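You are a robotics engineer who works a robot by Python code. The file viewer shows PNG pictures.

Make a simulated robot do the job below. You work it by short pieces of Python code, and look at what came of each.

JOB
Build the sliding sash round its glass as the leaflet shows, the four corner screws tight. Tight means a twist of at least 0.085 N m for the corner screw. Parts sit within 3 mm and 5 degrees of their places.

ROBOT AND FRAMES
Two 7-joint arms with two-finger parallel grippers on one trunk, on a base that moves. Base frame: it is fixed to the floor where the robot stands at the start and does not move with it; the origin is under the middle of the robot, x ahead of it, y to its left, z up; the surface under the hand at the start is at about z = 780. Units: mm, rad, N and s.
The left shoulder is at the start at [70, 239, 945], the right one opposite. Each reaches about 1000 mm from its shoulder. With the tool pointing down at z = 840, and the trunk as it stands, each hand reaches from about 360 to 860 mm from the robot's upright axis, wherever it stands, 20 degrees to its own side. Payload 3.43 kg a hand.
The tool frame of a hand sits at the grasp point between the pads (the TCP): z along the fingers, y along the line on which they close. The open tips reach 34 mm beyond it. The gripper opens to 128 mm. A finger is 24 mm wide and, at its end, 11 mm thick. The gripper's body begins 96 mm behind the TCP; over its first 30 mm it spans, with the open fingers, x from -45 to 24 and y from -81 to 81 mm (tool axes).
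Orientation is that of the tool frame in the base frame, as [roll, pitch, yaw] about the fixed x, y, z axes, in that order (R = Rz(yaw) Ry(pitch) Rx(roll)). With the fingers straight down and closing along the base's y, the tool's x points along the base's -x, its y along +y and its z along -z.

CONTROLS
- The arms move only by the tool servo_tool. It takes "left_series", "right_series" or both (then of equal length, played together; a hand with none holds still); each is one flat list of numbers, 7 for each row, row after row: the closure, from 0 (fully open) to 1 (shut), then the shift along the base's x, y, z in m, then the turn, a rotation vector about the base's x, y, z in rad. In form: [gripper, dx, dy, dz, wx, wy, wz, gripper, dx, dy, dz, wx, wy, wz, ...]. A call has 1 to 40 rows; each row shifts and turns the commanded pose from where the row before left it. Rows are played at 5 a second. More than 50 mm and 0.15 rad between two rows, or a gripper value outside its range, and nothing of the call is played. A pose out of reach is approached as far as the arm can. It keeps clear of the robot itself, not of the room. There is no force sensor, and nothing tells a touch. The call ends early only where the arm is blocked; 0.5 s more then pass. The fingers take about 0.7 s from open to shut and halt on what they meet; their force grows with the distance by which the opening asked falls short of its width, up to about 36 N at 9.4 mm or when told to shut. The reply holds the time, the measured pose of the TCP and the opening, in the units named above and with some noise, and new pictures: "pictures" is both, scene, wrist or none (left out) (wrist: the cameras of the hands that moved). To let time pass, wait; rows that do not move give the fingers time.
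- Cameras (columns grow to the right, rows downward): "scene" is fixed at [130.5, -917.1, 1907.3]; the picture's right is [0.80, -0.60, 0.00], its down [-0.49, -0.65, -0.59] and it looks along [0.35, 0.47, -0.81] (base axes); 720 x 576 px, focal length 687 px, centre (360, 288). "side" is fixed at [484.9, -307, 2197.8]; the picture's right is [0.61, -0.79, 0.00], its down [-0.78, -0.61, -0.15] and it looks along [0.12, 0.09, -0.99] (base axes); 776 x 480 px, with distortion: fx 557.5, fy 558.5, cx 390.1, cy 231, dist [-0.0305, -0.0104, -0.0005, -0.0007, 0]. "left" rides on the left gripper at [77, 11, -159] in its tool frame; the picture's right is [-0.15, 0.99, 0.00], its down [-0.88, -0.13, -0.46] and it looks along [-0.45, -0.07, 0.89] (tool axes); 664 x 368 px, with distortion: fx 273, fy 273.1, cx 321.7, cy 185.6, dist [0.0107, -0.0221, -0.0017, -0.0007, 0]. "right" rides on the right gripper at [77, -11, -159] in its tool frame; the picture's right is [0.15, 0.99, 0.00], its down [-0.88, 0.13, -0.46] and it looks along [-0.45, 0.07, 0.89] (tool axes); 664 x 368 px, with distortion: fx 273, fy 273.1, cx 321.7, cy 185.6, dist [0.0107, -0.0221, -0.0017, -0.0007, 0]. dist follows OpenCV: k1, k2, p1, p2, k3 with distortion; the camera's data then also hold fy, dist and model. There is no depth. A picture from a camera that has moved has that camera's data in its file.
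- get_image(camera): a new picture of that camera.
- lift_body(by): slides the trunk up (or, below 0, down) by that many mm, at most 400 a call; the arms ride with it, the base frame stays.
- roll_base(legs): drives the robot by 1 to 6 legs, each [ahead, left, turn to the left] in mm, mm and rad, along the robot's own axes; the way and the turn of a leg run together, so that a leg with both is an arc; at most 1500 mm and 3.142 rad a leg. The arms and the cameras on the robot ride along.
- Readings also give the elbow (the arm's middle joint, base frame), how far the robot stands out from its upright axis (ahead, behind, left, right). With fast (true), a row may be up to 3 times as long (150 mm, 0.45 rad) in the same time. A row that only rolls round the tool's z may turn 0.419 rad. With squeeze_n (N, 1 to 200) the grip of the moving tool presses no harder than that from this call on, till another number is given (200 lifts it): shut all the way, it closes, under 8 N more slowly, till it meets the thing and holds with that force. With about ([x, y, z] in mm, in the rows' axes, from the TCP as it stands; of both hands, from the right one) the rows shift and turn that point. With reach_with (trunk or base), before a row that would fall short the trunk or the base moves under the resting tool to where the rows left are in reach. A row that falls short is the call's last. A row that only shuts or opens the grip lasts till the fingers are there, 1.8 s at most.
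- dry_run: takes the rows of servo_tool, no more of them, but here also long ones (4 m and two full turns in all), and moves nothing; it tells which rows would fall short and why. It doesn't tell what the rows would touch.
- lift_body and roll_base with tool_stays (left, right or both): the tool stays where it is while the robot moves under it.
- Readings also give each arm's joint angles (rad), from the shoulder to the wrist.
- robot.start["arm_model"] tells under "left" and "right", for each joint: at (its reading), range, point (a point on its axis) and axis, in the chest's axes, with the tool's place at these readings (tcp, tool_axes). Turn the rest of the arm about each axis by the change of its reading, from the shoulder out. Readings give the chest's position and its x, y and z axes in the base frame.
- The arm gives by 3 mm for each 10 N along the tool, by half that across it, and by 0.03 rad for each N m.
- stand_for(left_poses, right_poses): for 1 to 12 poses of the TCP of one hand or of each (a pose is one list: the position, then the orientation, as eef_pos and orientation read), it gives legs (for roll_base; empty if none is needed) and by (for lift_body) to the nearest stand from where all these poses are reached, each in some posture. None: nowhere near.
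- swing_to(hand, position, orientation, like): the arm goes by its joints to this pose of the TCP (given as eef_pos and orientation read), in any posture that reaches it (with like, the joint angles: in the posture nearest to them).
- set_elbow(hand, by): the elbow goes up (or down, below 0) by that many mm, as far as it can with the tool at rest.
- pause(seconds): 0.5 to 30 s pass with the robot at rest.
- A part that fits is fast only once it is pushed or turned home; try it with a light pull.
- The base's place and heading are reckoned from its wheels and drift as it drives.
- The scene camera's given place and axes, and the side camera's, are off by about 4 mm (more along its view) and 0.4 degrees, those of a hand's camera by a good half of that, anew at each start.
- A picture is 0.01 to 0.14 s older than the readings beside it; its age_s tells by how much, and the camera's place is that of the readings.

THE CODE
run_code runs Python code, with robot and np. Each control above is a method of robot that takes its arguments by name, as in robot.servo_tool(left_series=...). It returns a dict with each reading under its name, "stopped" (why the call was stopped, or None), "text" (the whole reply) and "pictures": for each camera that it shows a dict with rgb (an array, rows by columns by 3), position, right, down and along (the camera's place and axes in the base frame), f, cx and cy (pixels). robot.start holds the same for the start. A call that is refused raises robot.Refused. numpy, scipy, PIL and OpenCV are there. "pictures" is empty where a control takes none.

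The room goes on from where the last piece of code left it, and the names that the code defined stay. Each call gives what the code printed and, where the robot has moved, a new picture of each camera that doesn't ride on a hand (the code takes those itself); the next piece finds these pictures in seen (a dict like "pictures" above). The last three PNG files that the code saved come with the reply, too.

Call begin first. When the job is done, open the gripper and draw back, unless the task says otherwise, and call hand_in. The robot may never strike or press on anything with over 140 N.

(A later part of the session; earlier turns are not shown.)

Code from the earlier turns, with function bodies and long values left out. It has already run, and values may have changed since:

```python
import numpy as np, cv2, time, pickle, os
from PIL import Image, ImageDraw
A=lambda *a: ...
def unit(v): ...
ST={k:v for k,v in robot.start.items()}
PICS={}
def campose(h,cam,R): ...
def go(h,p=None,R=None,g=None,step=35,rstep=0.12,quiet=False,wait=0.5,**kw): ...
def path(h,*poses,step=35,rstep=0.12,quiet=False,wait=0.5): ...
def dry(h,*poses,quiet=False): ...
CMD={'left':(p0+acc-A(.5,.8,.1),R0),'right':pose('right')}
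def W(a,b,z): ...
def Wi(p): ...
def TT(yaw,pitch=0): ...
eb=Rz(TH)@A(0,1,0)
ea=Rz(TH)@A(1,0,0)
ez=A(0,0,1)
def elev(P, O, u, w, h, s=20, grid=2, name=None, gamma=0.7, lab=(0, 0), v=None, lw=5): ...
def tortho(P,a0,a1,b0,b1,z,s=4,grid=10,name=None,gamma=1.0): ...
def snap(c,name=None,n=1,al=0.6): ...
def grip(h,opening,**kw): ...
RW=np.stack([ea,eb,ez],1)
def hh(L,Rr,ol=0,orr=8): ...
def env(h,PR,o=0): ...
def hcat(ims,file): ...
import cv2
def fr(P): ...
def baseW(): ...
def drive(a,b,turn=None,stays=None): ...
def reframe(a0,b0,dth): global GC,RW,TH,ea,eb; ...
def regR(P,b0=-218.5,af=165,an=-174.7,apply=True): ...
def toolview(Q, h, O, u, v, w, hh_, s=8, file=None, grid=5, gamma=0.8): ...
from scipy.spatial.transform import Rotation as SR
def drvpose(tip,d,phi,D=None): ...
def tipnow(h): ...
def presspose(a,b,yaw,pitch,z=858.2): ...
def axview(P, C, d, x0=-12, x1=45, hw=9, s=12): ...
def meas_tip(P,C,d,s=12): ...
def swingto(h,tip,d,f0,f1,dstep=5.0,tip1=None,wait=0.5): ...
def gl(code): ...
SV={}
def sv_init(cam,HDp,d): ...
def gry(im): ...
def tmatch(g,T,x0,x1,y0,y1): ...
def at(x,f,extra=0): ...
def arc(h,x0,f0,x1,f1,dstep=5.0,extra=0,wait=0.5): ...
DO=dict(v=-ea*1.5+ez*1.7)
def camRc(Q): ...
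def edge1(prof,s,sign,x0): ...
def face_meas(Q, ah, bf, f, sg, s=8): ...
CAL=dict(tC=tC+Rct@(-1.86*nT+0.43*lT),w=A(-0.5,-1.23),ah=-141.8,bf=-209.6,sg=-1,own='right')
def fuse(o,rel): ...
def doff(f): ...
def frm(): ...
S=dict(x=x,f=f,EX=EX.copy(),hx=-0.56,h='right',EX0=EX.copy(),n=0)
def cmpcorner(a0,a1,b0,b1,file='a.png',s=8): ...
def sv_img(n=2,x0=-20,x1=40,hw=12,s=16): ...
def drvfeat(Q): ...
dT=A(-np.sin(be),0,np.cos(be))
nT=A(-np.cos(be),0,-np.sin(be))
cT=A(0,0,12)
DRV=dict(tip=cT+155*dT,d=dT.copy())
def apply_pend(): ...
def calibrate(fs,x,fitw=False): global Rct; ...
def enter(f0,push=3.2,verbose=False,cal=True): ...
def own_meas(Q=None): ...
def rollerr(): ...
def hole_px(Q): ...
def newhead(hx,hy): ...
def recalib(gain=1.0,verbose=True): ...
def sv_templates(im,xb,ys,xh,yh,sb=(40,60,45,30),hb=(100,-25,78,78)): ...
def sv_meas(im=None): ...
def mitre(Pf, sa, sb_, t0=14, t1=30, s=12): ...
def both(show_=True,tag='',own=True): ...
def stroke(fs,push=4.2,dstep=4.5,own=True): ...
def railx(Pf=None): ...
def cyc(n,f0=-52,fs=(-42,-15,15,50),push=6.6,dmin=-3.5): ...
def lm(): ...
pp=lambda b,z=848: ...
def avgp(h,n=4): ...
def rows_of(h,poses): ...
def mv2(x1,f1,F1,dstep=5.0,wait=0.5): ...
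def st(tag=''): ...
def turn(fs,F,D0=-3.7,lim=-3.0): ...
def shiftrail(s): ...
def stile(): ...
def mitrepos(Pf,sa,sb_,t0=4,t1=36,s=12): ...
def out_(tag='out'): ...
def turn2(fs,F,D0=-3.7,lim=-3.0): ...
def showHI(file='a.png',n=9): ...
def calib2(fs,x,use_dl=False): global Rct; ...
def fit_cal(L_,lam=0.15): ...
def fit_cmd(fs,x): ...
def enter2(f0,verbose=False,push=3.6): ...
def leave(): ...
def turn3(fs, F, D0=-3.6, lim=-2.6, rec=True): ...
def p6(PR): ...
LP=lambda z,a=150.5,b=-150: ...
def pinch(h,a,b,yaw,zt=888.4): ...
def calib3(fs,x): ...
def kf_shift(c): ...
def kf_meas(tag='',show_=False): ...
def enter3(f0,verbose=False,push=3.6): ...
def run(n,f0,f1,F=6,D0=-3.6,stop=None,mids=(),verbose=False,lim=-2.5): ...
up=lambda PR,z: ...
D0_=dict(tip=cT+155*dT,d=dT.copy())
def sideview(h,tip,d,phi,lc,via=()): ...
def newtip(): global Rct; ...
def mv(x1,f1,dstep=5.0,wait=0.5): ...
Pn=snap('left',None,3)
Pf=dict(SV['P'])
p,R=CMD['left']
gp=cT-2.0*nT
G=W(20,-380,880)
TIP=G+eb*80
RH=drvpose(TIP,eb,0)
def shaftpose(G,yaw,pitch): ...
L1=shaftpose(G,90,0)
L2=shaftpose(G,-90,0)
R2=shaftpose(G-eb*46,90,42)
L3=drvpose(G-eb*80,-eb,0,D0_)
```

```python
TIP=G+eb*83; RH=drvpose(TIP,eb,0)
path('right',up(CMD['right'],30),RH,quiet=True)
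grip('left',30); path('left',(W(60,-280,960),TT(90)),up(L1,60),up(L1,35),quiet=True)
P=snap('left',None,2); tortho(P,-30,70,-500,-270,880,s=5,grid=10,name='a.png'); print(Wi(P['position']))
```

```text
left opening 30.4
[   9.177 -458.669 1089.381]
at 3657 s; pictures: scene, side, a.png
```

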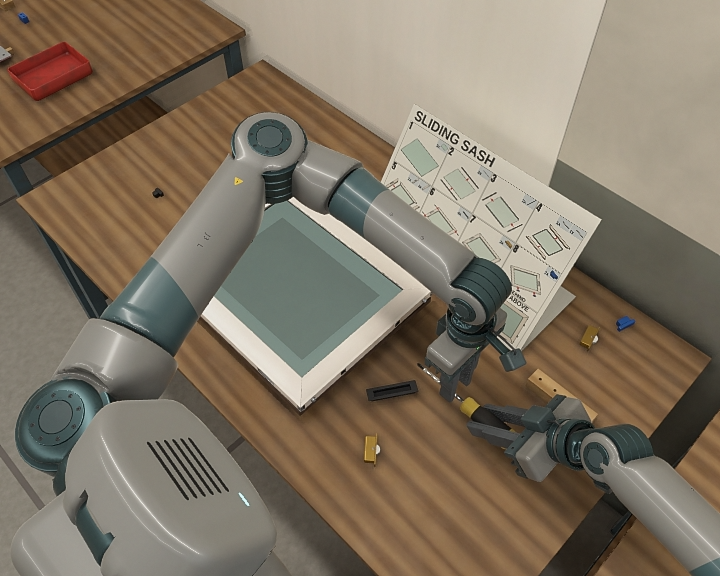

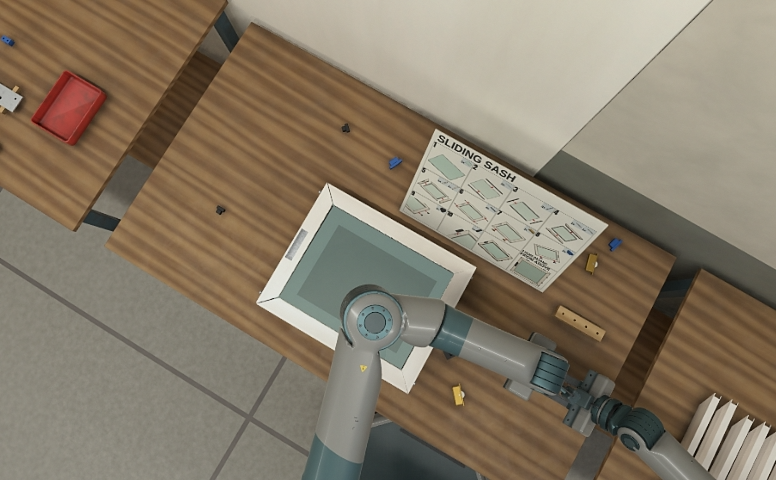

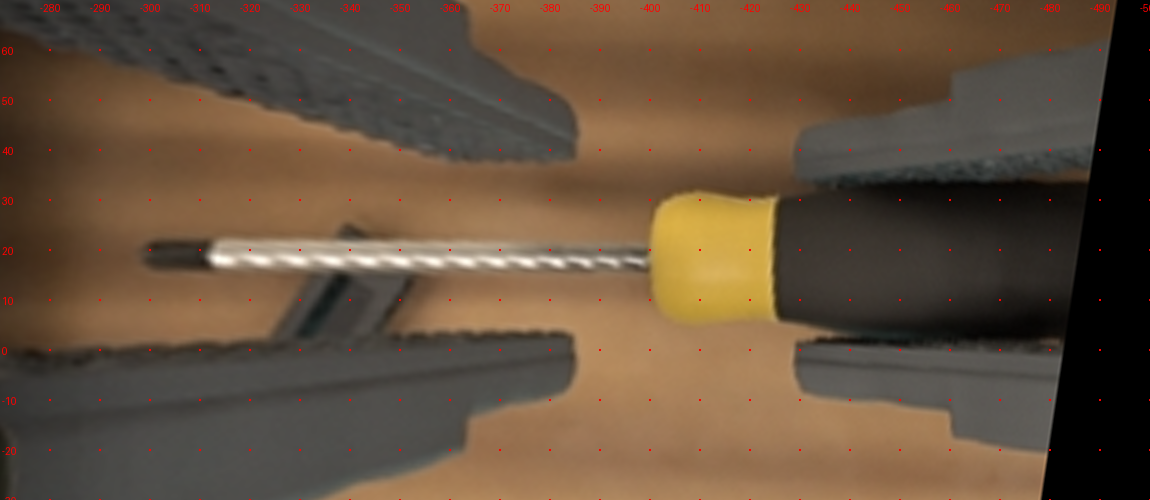

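```python
G=W(18.8,-380,880); L1=shaftpose(G,90,0); L2=shaftpose(G,-90,0); R2=shaftpose(G-eb*47,90,42)
path('left',L1,quiet=True,step=10); grip('left',12); grip('left',0)
assert 3<ST['left_opening']<7.5
grip('right',48); p,R=CMD['right']; Rw=(p+A(0,0,60)-eb*110,R); path('right',(p+A(0,0,45)-eb*25,R),Rw,quiet=True); grip('right',30)
path('left',shaftpose(G,0,0),L2,quiet=True)
back=lambda PR,s:(PR[0]-PR[1][:,2]*s,PR[1])
print(hh(L2,back(R2,45),8,30))
path('right',back(R2,90),back(R2,45),quiet=True)
P=snap('left',None,2); tortho(P,-30,70,-500,-270,880,s=5,grid=10,name='a.png'); Q=snap('right',None,2); tortho(Q,-30,70,-500,-270,880,s=5,grid=10,name='b.png')
```

```text
left opening 12.3
left opening 4.8
right opening 48.1
right opening 30.0
39.5
at 3677 s; pictures: scene, side, a.png, b.png
```

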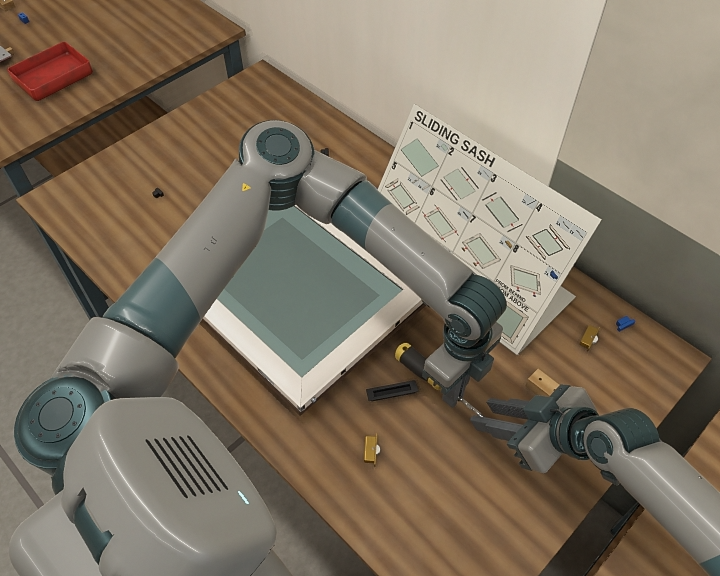

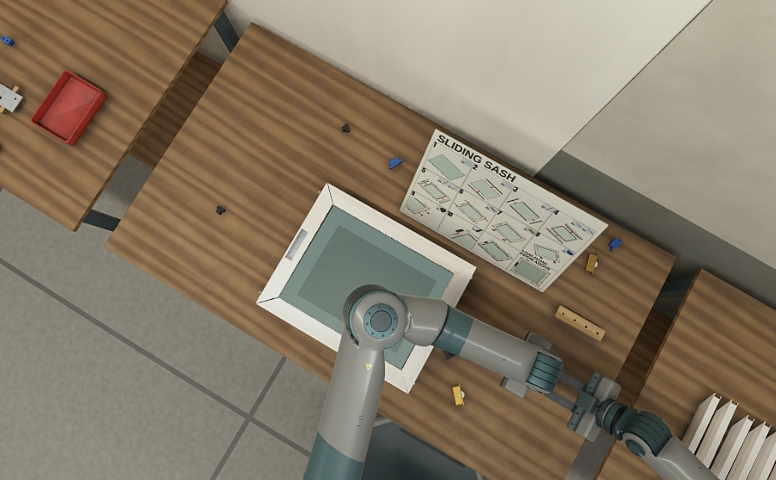

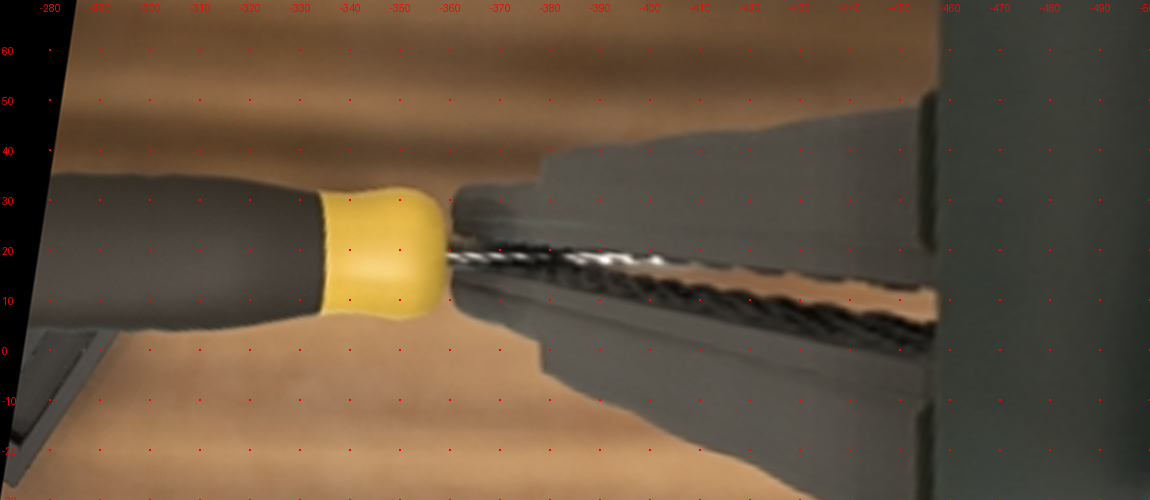

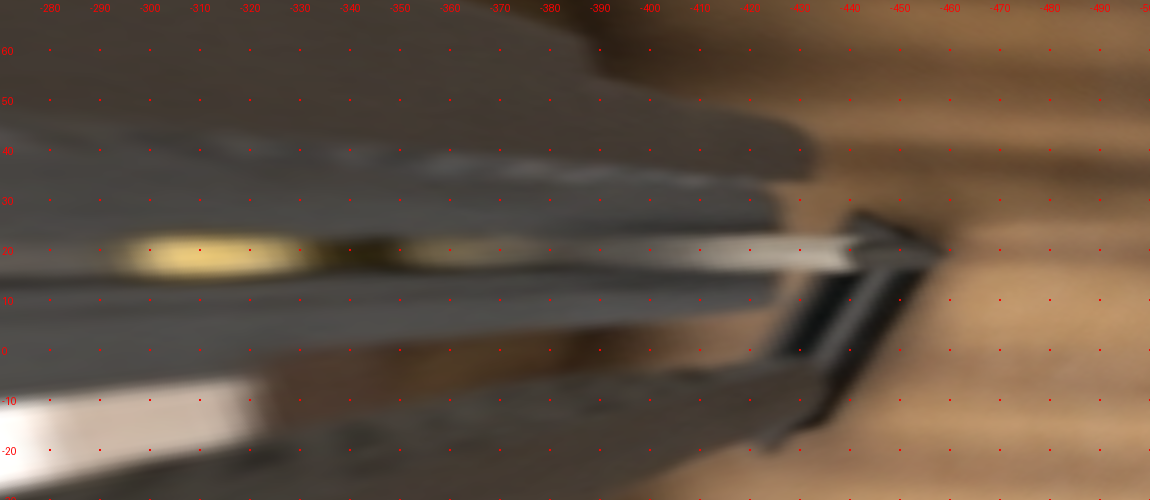

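```python
R2=shaftpose(G-eb*47+ea*1.2+ez*2,90,42)
path('right',R2,quiet=True,step=10); grip('right',12); grip('right',0)
assert 3<ST['right_opening']<7.5
dl_=unit(-eb+0.05*ez); TIPl=G+dl_*82+ea*0.5+ez*0.3; L3=drvpose(TIPl,dl_,0,D0_)
grip('left',48); path('left',up(L2,42),back(L3,50),quiet=True); path('left',back(L3,30),quiet=True)
P=snap('left',None,2); tortho(P,-30,70,-470,-230,878,s=5,grid=10,name='a.png'); Image.fromarray(P['rgb']).resize((1328,736),Image.BICUBIC).save('b.png')
```

```text
right opening 12.1
right opening 5.2
left opening 48.2
at 3688 s; pictures: scene, side, a.png, b.png
```

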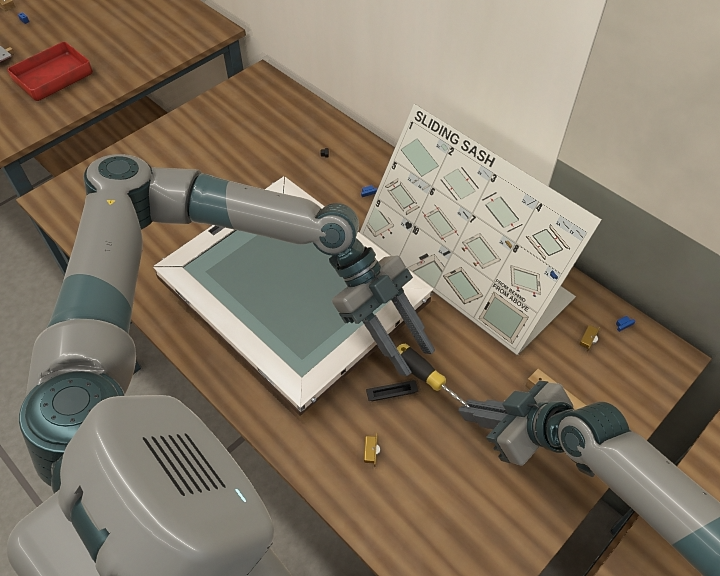

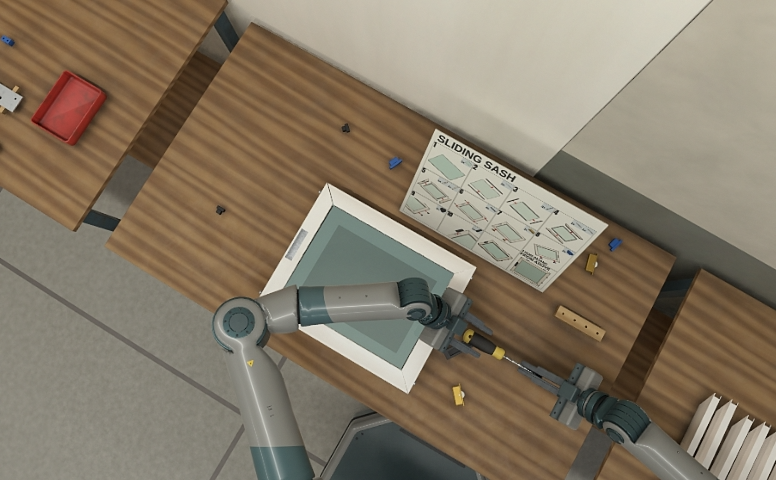

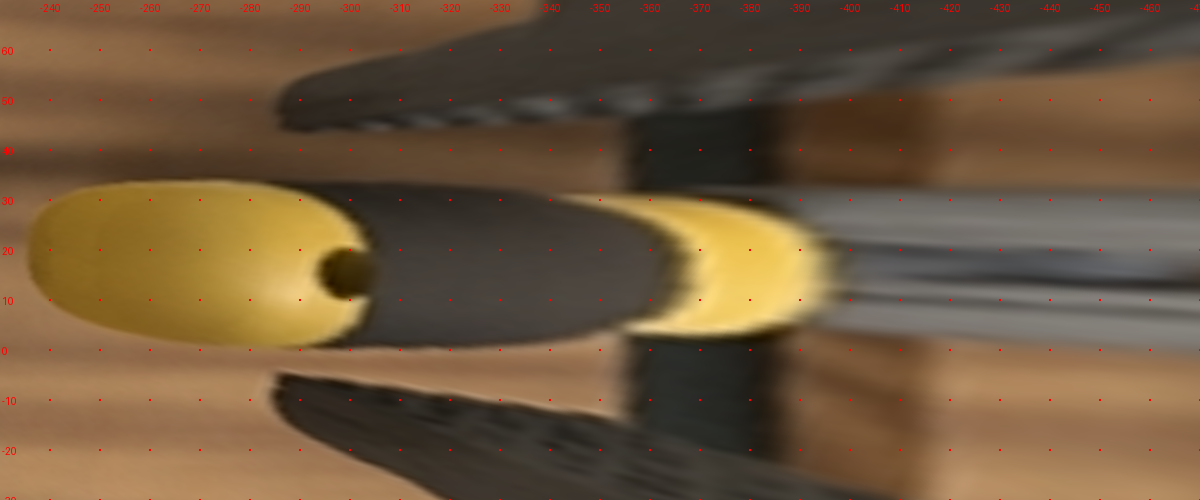

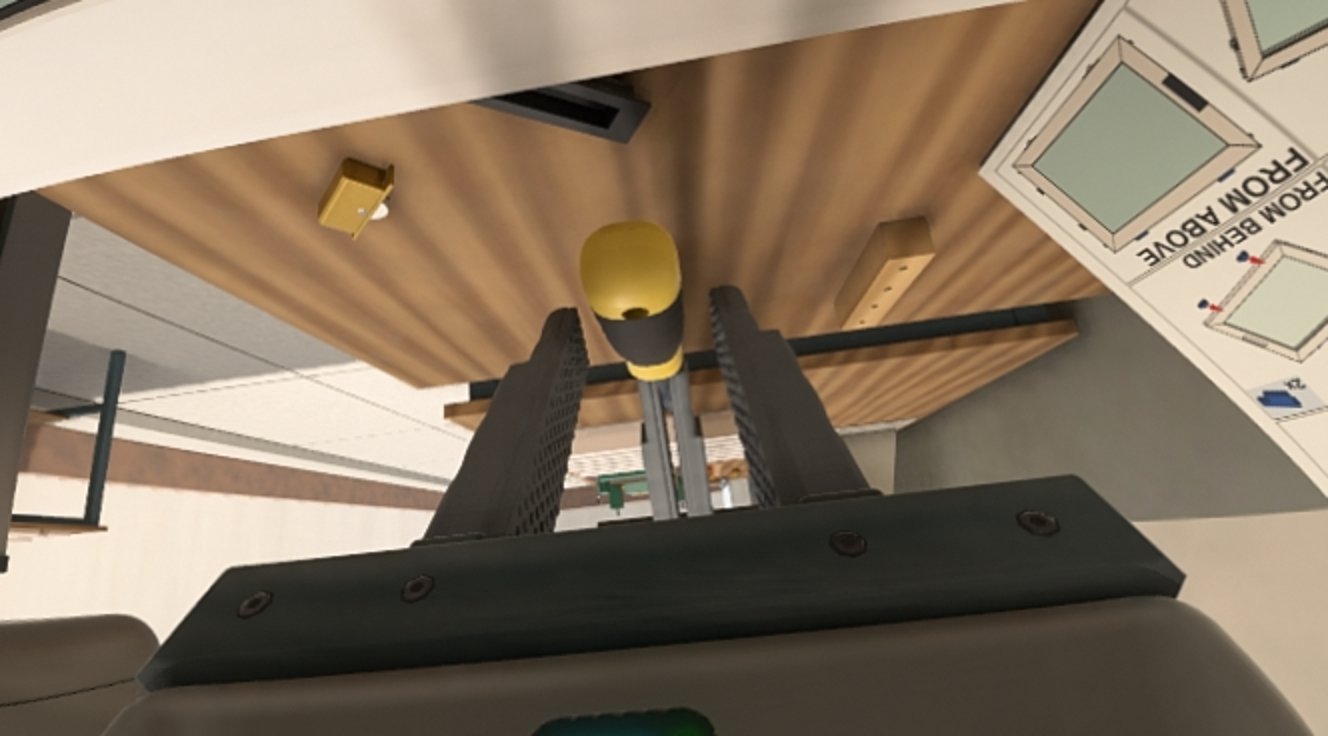

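```python
L3=(L3[0]-ea*1.3-ez*1.0,L3[1]); path('left',L3,quiet=True,step=10); grip('left',36); grip('left',0)
assert 29<ST['left_opening']<34
P=snap('left',None,2); Image.fromarray(P['rgb'][60:260,200:480]).resize((1120,800),Image.BICUBIC).save('b.png')
grip('right',30); path('right',back(R2,50),up(back(R2,90),40),quiet=True); grip('right',0)
DRV.update(tip=D0_['tip'].copy(),d=D0_['d'].copy()); S['h']='left'
lc=campose('right',W(-130,-365,1085),TT(0,30))
tipv=W(25,-455,900); rp_=drvpose(tipv,-eb,-45); print(hh(rp_,lc,32,0),hh(CMD['left'],lc,32,0),env('left',rp_,32))
mid=(W(-20,-520,1020),TT(45,30)); print(hh(CMD['left'],mid,32,0),hh(rp_,mid,32,0), dry('left',rp_),dry('right',mid,lc))
```

```text
left opening 36.3
left opening 31.3
right opening 29.9
right opening 0.1
42.3 56.5 {'table': 84, 'sash': 29, 'block': 177, 'leaf': 87}
2 rows: every row is in reach
5 rows: every row is in reach
205.9 188.6 True True
at 3699 s; pictures: scene, side, b.png
```

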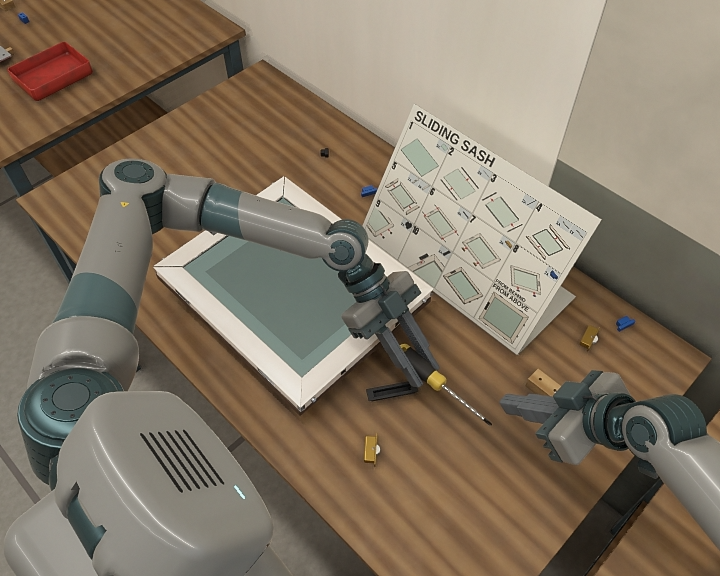

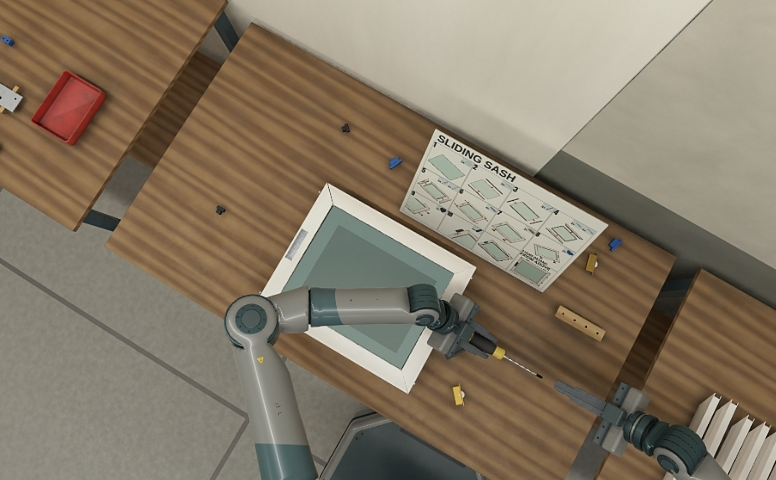

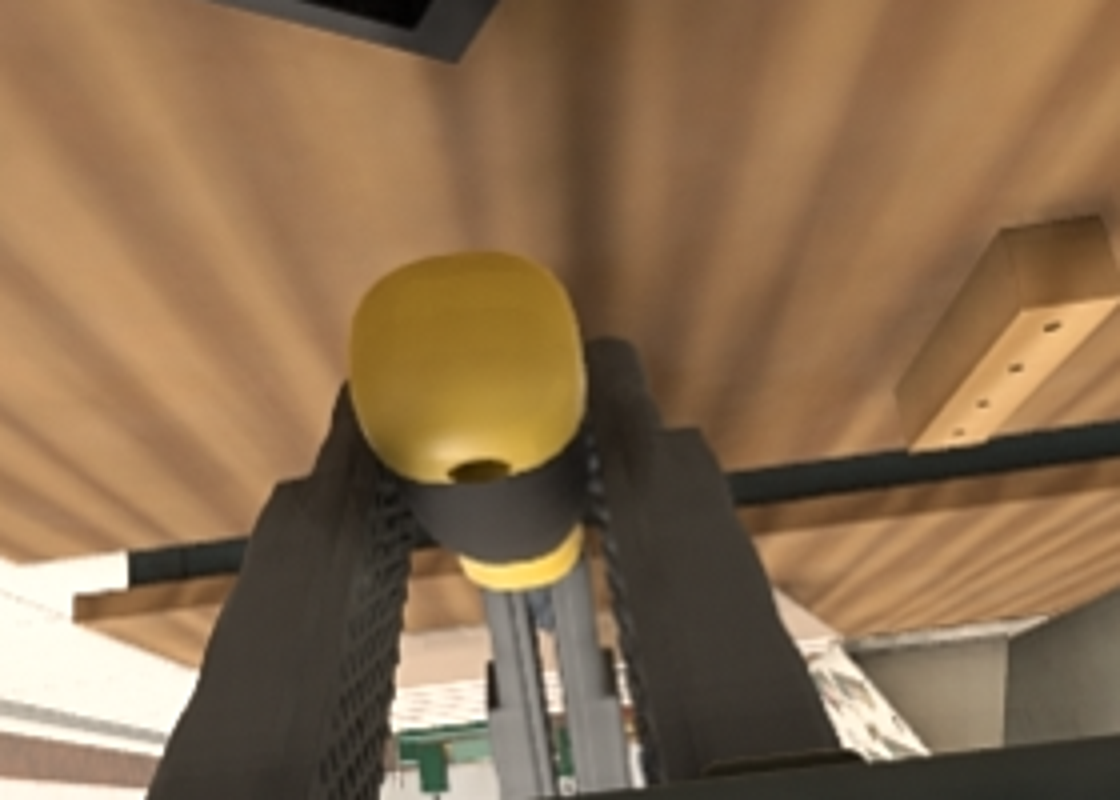

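```python
path('left',rp_,quiet=True); path('right',mid,lc,quiet=True); Q=snap('right',None,3)
toolview(Q,'left',cT+dT*50,dT,nT,130,40,s=5,file='a.png',grid=10)
def p6(PR): return [float(v) for v in list(PR[0])+list(SR.from_matrix(PR[1]).as_euler('xyz'))]
for a_ in (-1,1):
    HDl=W(a_*141.8,215,849); RP=(W(a_*149.8,150,888),TT(-90))
    print(a_,env('right',RP,52))
    for f in (-66,-50,-36,0,36,50,62):
        pr=drvpose(HDl,-eb,f); print('  ',f,Wi(pr[0]).round(),env('left',pr,32),hh(pr,RP,32,52))
    r=robot.stand_for(right_poses=[p6(RP)],left_poses=[p6(drvpose(HDl+eb*x,-eb,f)) for f in (-45,0,55) for x in (-8,40)]); print(r['text'])
print(baseW())
```

```text
-1 {'table': 74, 'sash': 0, 'block': 613, 'leaf': 999}
   -66 [-134.  378.  853.] {'table': 20, 'sash': 137, 'block': 842, 'leaf': 999} 175.0
   -50 [-135.  378.  855.] {'table': 33, 'sash': 137, 'block': 839, 'leaf': 999} 163.9
   -36 [-137.  378.  856.] {'table': 33, 'sash': 137, 'block': 837, 'leaf': 999} 161.5
   0 [-142.  378.  858.] {'table': 45, 'sash': 137, 'block': 834, 'leaf': 999} 170.5
   36 [-147.  378.  856.] {'table': 33, 'sash': 137, 'block': 834, 'leaf': 999} 161.5
   50 [-149.  378.  855.] {'table': 33, 'sash': 137, 'block': 836, 'leaf': 999} 162.5
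   62 [-150.  378.  853.] {'table': 27, 'sash': 137, 'block': 837, 'leaf': 999} 165.8
legs: [[75.0, 300.0, 0.0]]
by: 0.0
1 {'table': 74, 'sash': 0, 'block': 565, 'leaf': 999}
   -66 [150. 378. 853.] {'table': 20, 'sash': 137, 'block': 785, 'leaf': 999} 171.8
   -50 [149. 378. 855.] {'table': 33, 'sash': 137, 'block': 784, 'leaf': 999} 162.6
   -36 [147. 378. 856.] {'table': 33, 'sash': 137, 'block': 784, 'leaf': 999} 161.5
   0 [142. 378. 858.] {'table': 45, 'sash': 137, 'block': 784, 'leaf': 999} 170.5
   36 [137. 378. 856.] {'table': 33, 'sash': 137, 'block': 785, 'leaf': 999} 161.5
   50 [135. 378. 855.] {'table': 33, 'sash': 137, 'block': 785, 'leaf': 999} 162.5
   62 [134. 378. 853.] {'table': 27, 'sash': 137, 'block': 785, 'leaf': 999} 167.5
legs: [[150.0, 525.0, 0.0], [0.0, 0.0, -0.262]]
by: 0.0
[-532.3 -421.4   -0.2]
at 3705 s; pictures: scene, side, a.png
```

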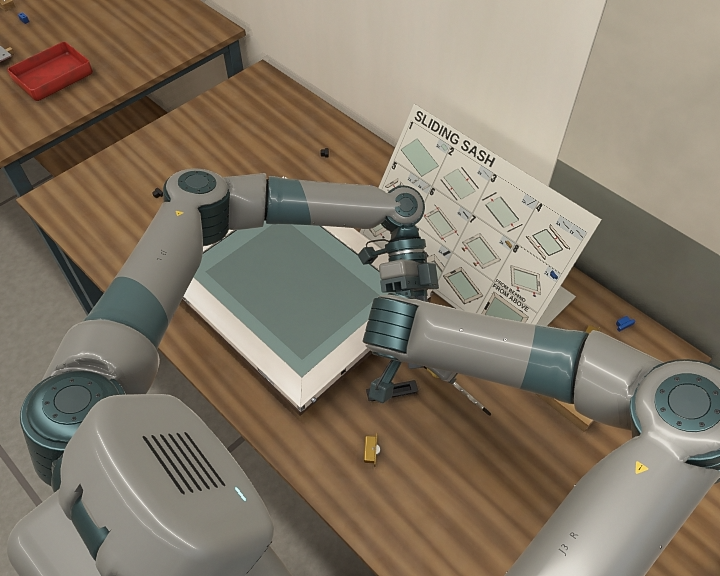

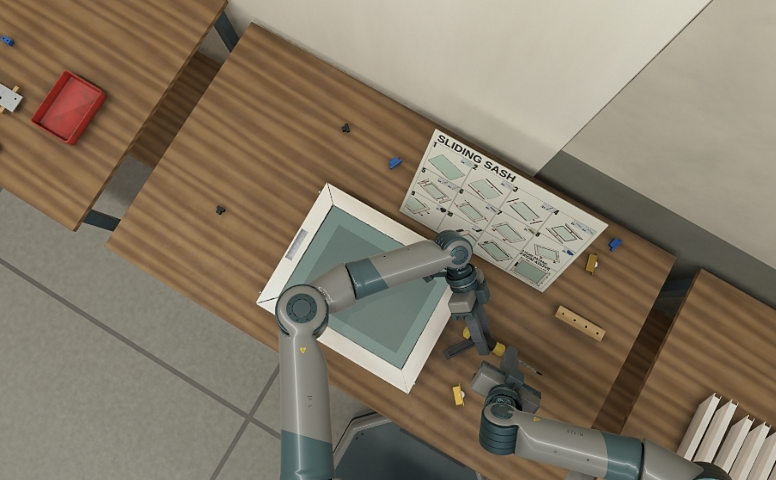

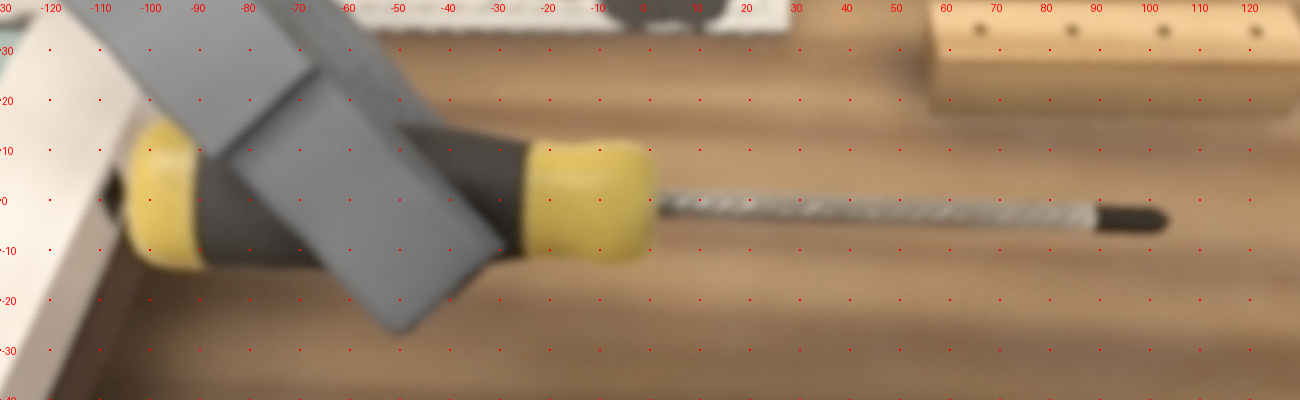

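```python
DRV.update(tip=cT+154*dT-4.8*nT,d=unit(dT-0.035*nT))
path('right',(W(-20,-660,1030),TT(0,10)),quiet=True)
path('left',drvpose(W(25,-480,960),-eb,0),quiet=True)
drive(-532,368)
cpR=campose('right',W(0,120,1160),TT(90,-5)); print(hh(CMD['left'],cpR,32,0))
if dry('right',cpR):
    path('right',cpR,quiet=True); P=snap('right',None,3); PICS['ovl']=P
    tortho(P,-200,200,20,240,858.2,s=2.5,grid=20,gamma=1.3,name='a.png')
```

```text
drive None [-535.1  351.9   -0.6] L [ 22. 450. 969.] R [ -29.  111. 1027.]
224.0
4 rows: every row is in reach
at 3719 s; pictures: scene, side, a.png
```

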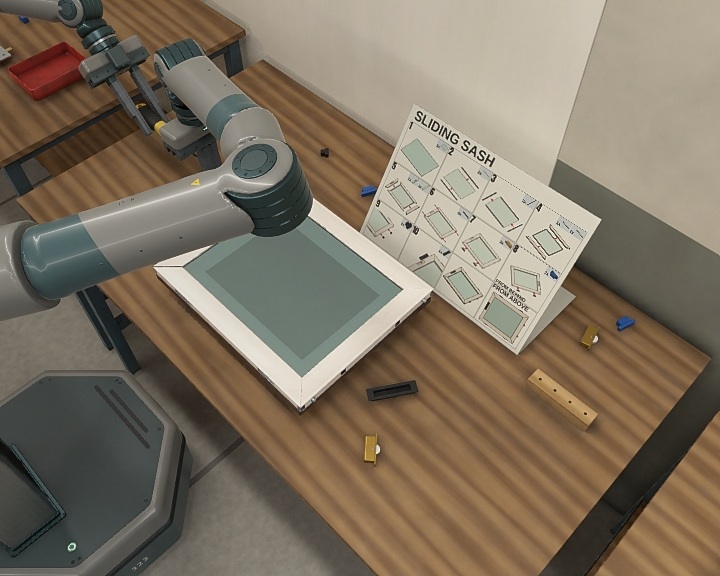

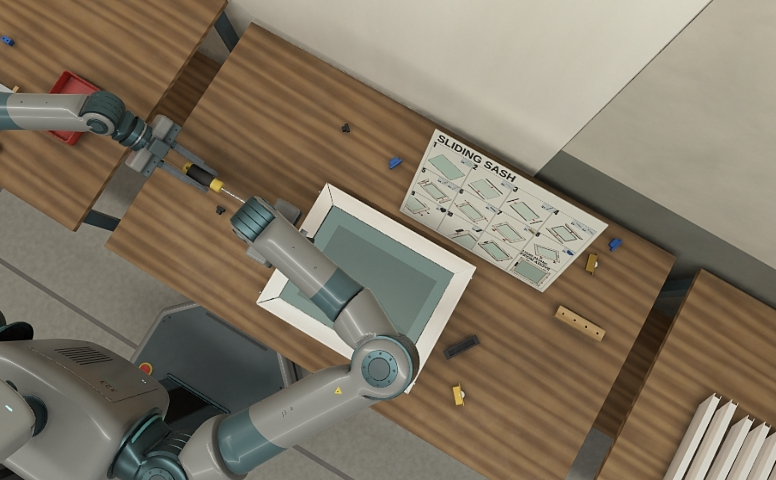

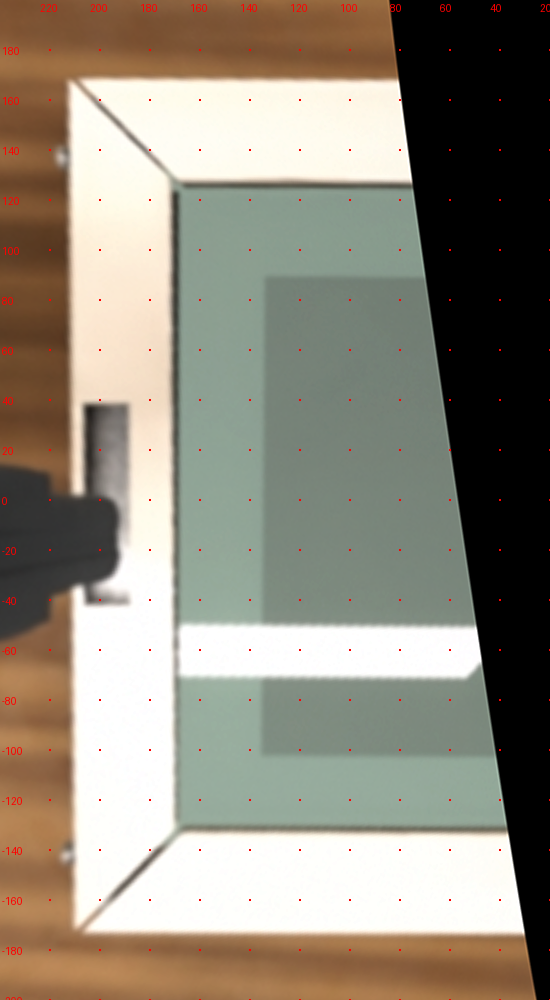

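```python
reframe(-2.2,0.0,-0.25)
RP=lambda z,a=150.3,b=148:(W(a,b,z),TT(-90))
mids=[(W(60,150,1000),TT(0)),RP(940),RP(888)]
print([hh(CMD['left'],m,32,52) for m in mids]); print(dry('right',*mids))
HDl=W(141.8,219,849)
print(dry('left',drvpose(HDl+eb*45+ez*40,-eb,0),drvpose(HDl+eb*40,-eb,0),drvpose(HDl-eb*10,-eb,0),drvpose(HDl-eb*10,-eb,-40),drvpose(HDl-eb*10,-eb,0),drvpose(HDl-eb*10,-eb,60)))
print(Wi(ST['left_elbow']),ST['right_joint angles'],baseW())
```

```text
GC [ 497.129 -227.478    0.   ] TH 7.076669933715371
[np.float64(220.8), np.float64(215.6), np.float64(189.9)]
9 rows: every row is in reach
True
11 rows: every row is in reach
True
[-166.873  898.783 1141.2  ] [1.838, 0.634, -1.745, 2.04, 1.737, -1.546, -0.199] [-534.4  349.6   -0.4]
at 3719 s; pictures: scene, side
```

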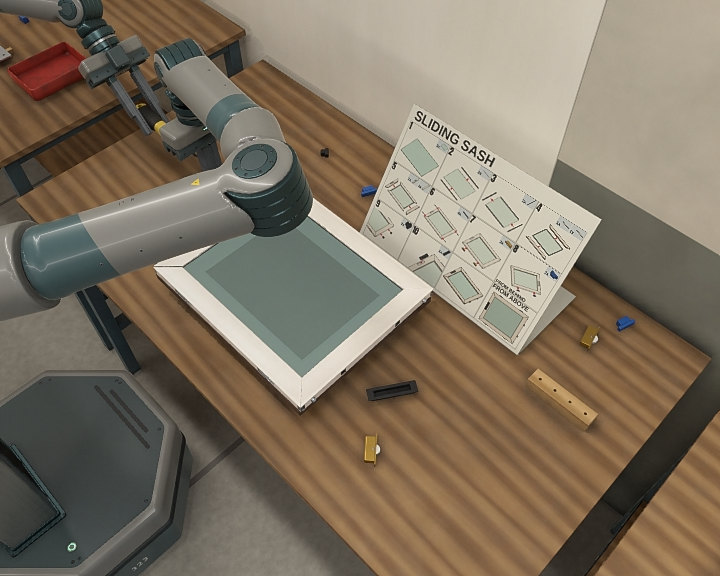

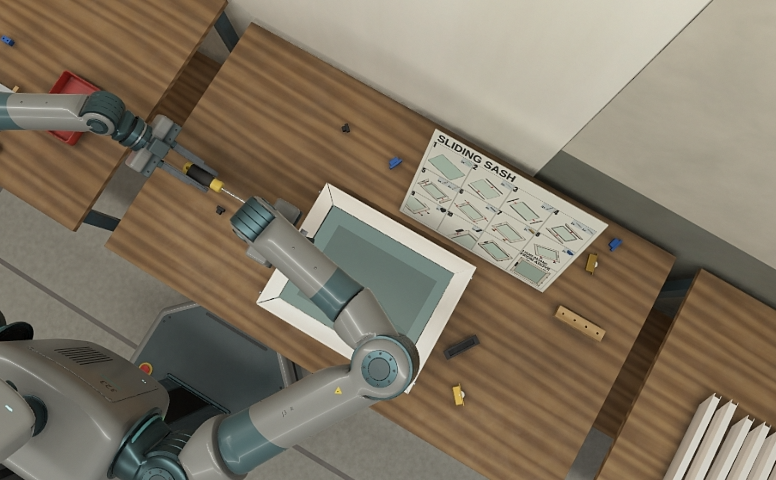

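```python
path('right',*mids[:2],quiet=True); grip('right',52); path('right',RP(900),quiet=True,step=20); print(avgp('right'))
P=snap('right',None,3); PICS['pn2']=P
tortho(P,100,200,120,260,858.2,s=8,grid=10,gamma=1.5,name='a.png')
```

```text
right opening 52.4
[148.24 149.66 901.9 ]
at 3731 s; pictures: scene, side, a.png
```

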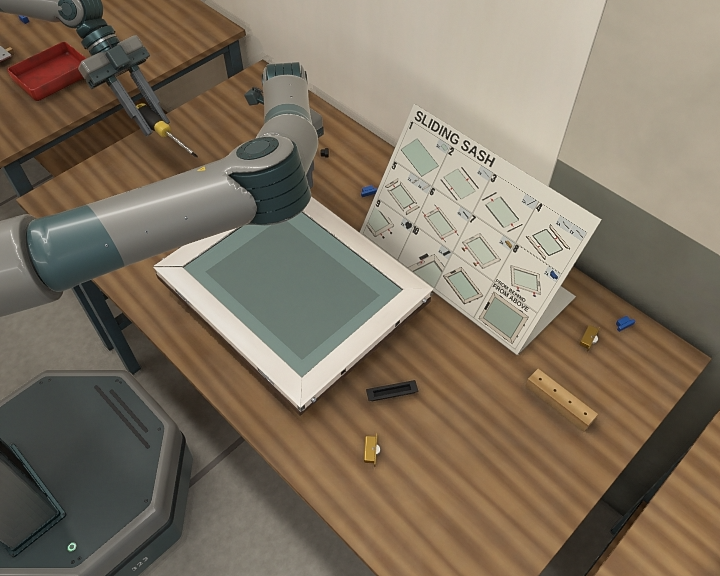

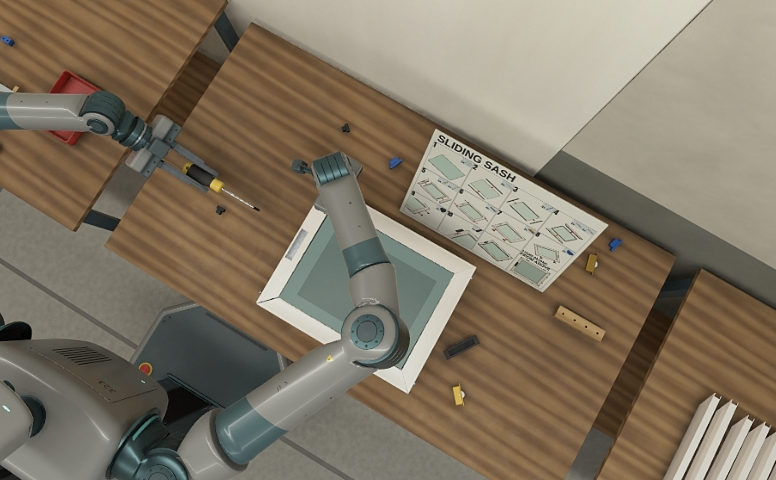

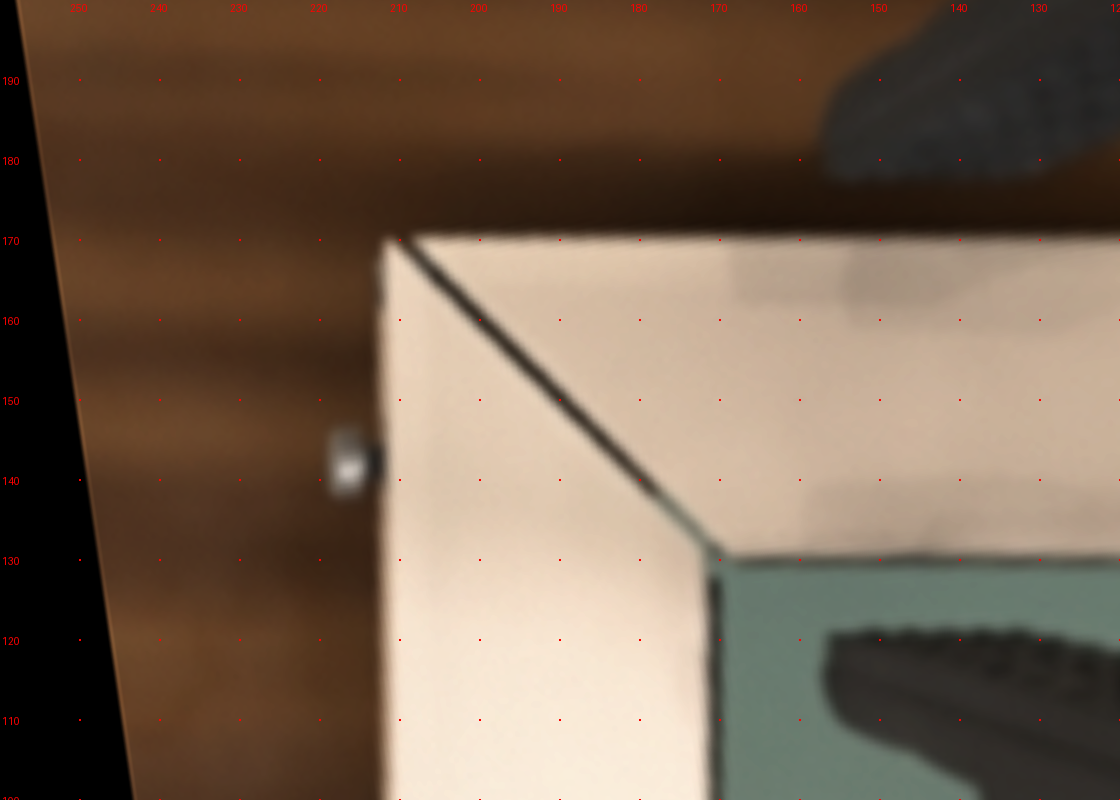

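```python
pinch('right',150.0,148,-90)
sv_init('right',W(141.8,219,849),-eb.copy()); SV['corner']=(1,1); SV['rail']=None
CAL.update(ah=141.8,bf=212,sg=1,w=A(0,-0.63),own='left',ax=0,dn=0); DO['v']=np.zeros(3); S.update(EX=np.zeros(3),EX0=np.zeros(3),n=0,ox=0,h='left')
path('left',at(45,0,A(0,0,40)),at(40,0),quiet=True); path('left',at(12,0),quiet=True,step=10); S['x']=12; S['f']=0; newtip(); mv(6,0)
im=sv_img(3); Image.fromarray(im).save('a.png'); print(RW.T@SV['v'])
Q=snap('left',None,2); print(own_meas(Q),face_meas(Q,141.8,212,0,1)); Image.fromarray(Q['rgb'][60:260,200:480]).resize((1120,800),Image.BICUBIC).save('b.png')
tortho(SV['Pf'],120,180,160,230,858.2,s=12,grid=10,gamma=1.5,name='c.png')
```

```text
887.1 150.58100000000002 [150.12 149.42 888.  ]
right opening 42.1
right opening 39.6
right opening 39.3
[150.21 149.31 888.  ]
[ 1.     0.    -0.004]
[-1.455 -2.194] (array([142.279, 840.568, 857.655]), 63.433685302734375, array([[840.568,  63.366, 857.651,  23.081],
       [840.522,  62.259, 857.658,  23.619]]))
at 3750 s; pictures: scene, side, a.png, b.png, c.png
```

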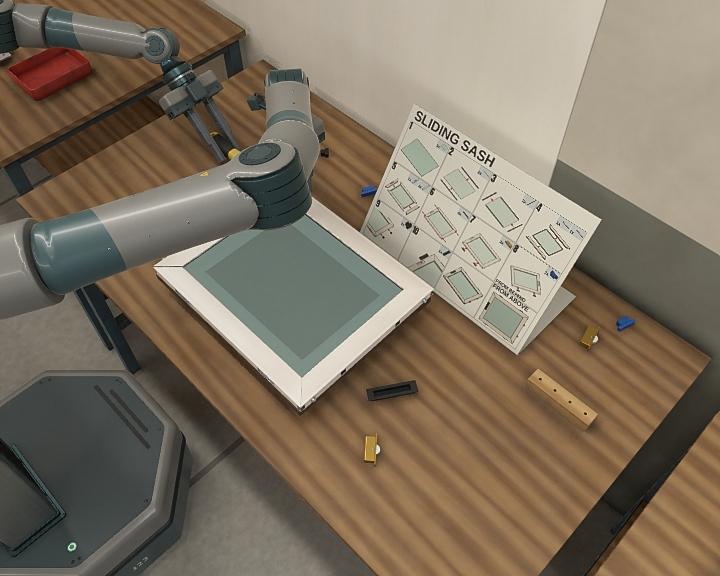

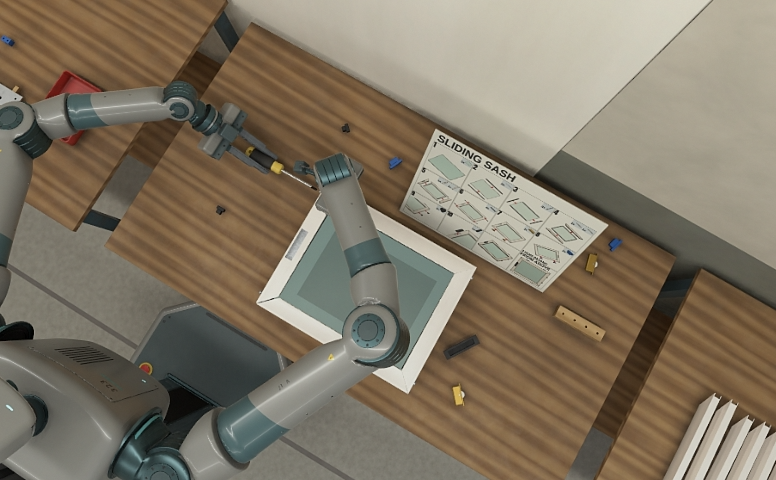

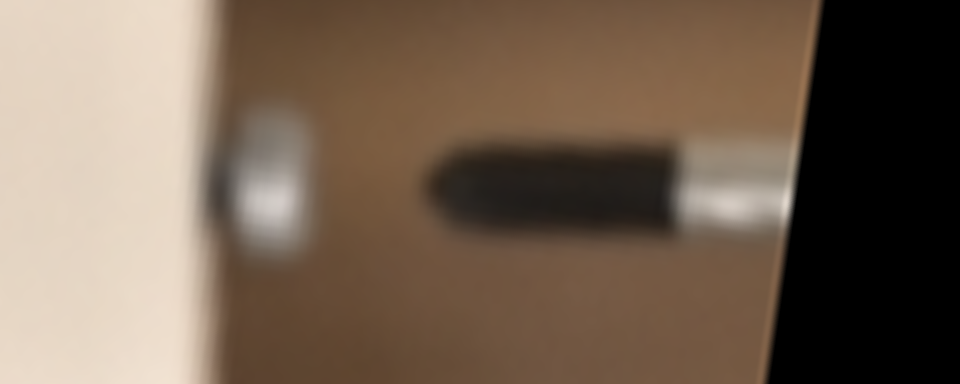

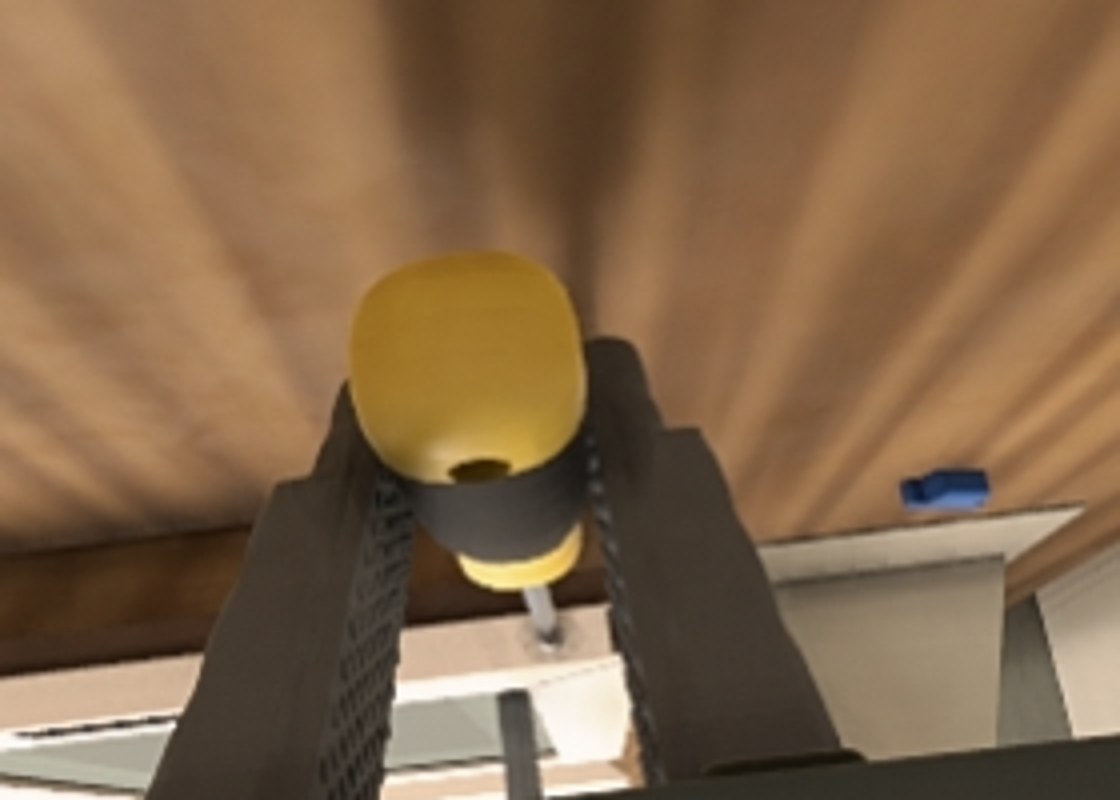

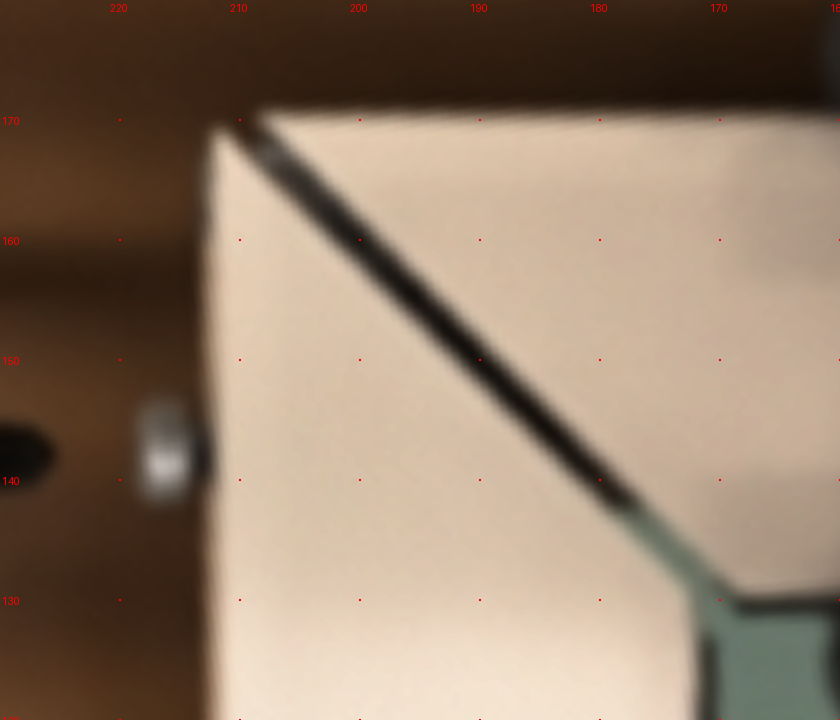

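```python
def autoT(im,xh,yh,x0=520,x1=740):
    g=gry(im); pr=g[100:290,x0-60:x0].mean(1); d=np.clip(np.percentile(pr,70)-pr-10,0,None); ys=int(round(100+np.arange(190)@d/d.sum()))
    col=g[ys-20:ys+20].mean(0); xb=int(x0+np.argmax(np.diff(cv2.GaussianBlur(col[None,x0:x1],(0,0),3)[0]))); print(xb,ys)
    sv_templates(im,xb,ys,xh,yh,hb=(78,-10,85,85)); print(sv_meas(im)); S['hx']=sv_meas(im)[1][0]
autoT(im,314,186,x0=560)
_hp=hole_px
def hole_px(Q):
    im=cv2.resize(Q['rgb'][130:195,290:365],None,fx=4,fy=4,interpolation=cv2.INTER_CUBIC).astype(float)
    Y=((im[...,0]+im[...,1])/2-im[...,2])/(im.mean(2)+20)
    c0=CAL.get('hc',322)-290; sg=1 if CAL['own']=='left' else -1; cs=sorted((c0+sg*8,c0+sg*14)) if sg<0 else (c0-14,c0-8)
    e2=edge1(Y[:,4*cs[0]:4*cs[1]].mean(1),4,-1,130)[0]
    g=cv2.GaussianBlur(im.mean(2),(0,0),3); r=int(4*(e2-130-2.2))
    prof=g[r-5:r+5].mean(0)[4*(c0-18):4*(c0+18)]; n=len(prof)
    base=np.percentile(prof,75); d=np.clip(1-prof/base-0.25,0,None); d[:28]=0; d[-28:]=0
    return np.round([e2,290+c0-18+(np.arange(n)@d/max(d.sum(),1e-6))/4,d.max()],2)
CAL['hc']=320; print(hole_px(Q))
L_=calib3((55,25,-20,-43),S['hx']+4.5)
hcat([elev(Q,W(141.8,212,849),ea,32,18,s=5,grid=10,lab=(141.8,849)) for _,Q,_,_ in L_],'a.png')
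```

```text
676 191
(array([6.15, 0.06, 1.  ]), array([-0.38,  0.38,  1.  ]))
[181.67 318.96   0.29]
55 [ 1.3 -3.3] [ 5.3  1.1 -0. ] [141.4 841.3 858.4] 67 [72. 21.  8. 20.]
25 [ 0.9 -3.1] [ 5.8  1.4 -0. ] [141.3 841.1 858.2] 59 [69. 25. 67. 22.]
-20 [-1.  -3.4] [ 4.6  0.5 -0. ] [141.6 841.5 858.6] 58 [61. 28. 62. 24.]
-43 [-0.7 -2.2] [ 5.3  0.4 -0. ] [141.7 841.2 858.3] 61 [ 8. 29. 65. 24.]
at 3759 s; pictures: scene, side, a.png
```

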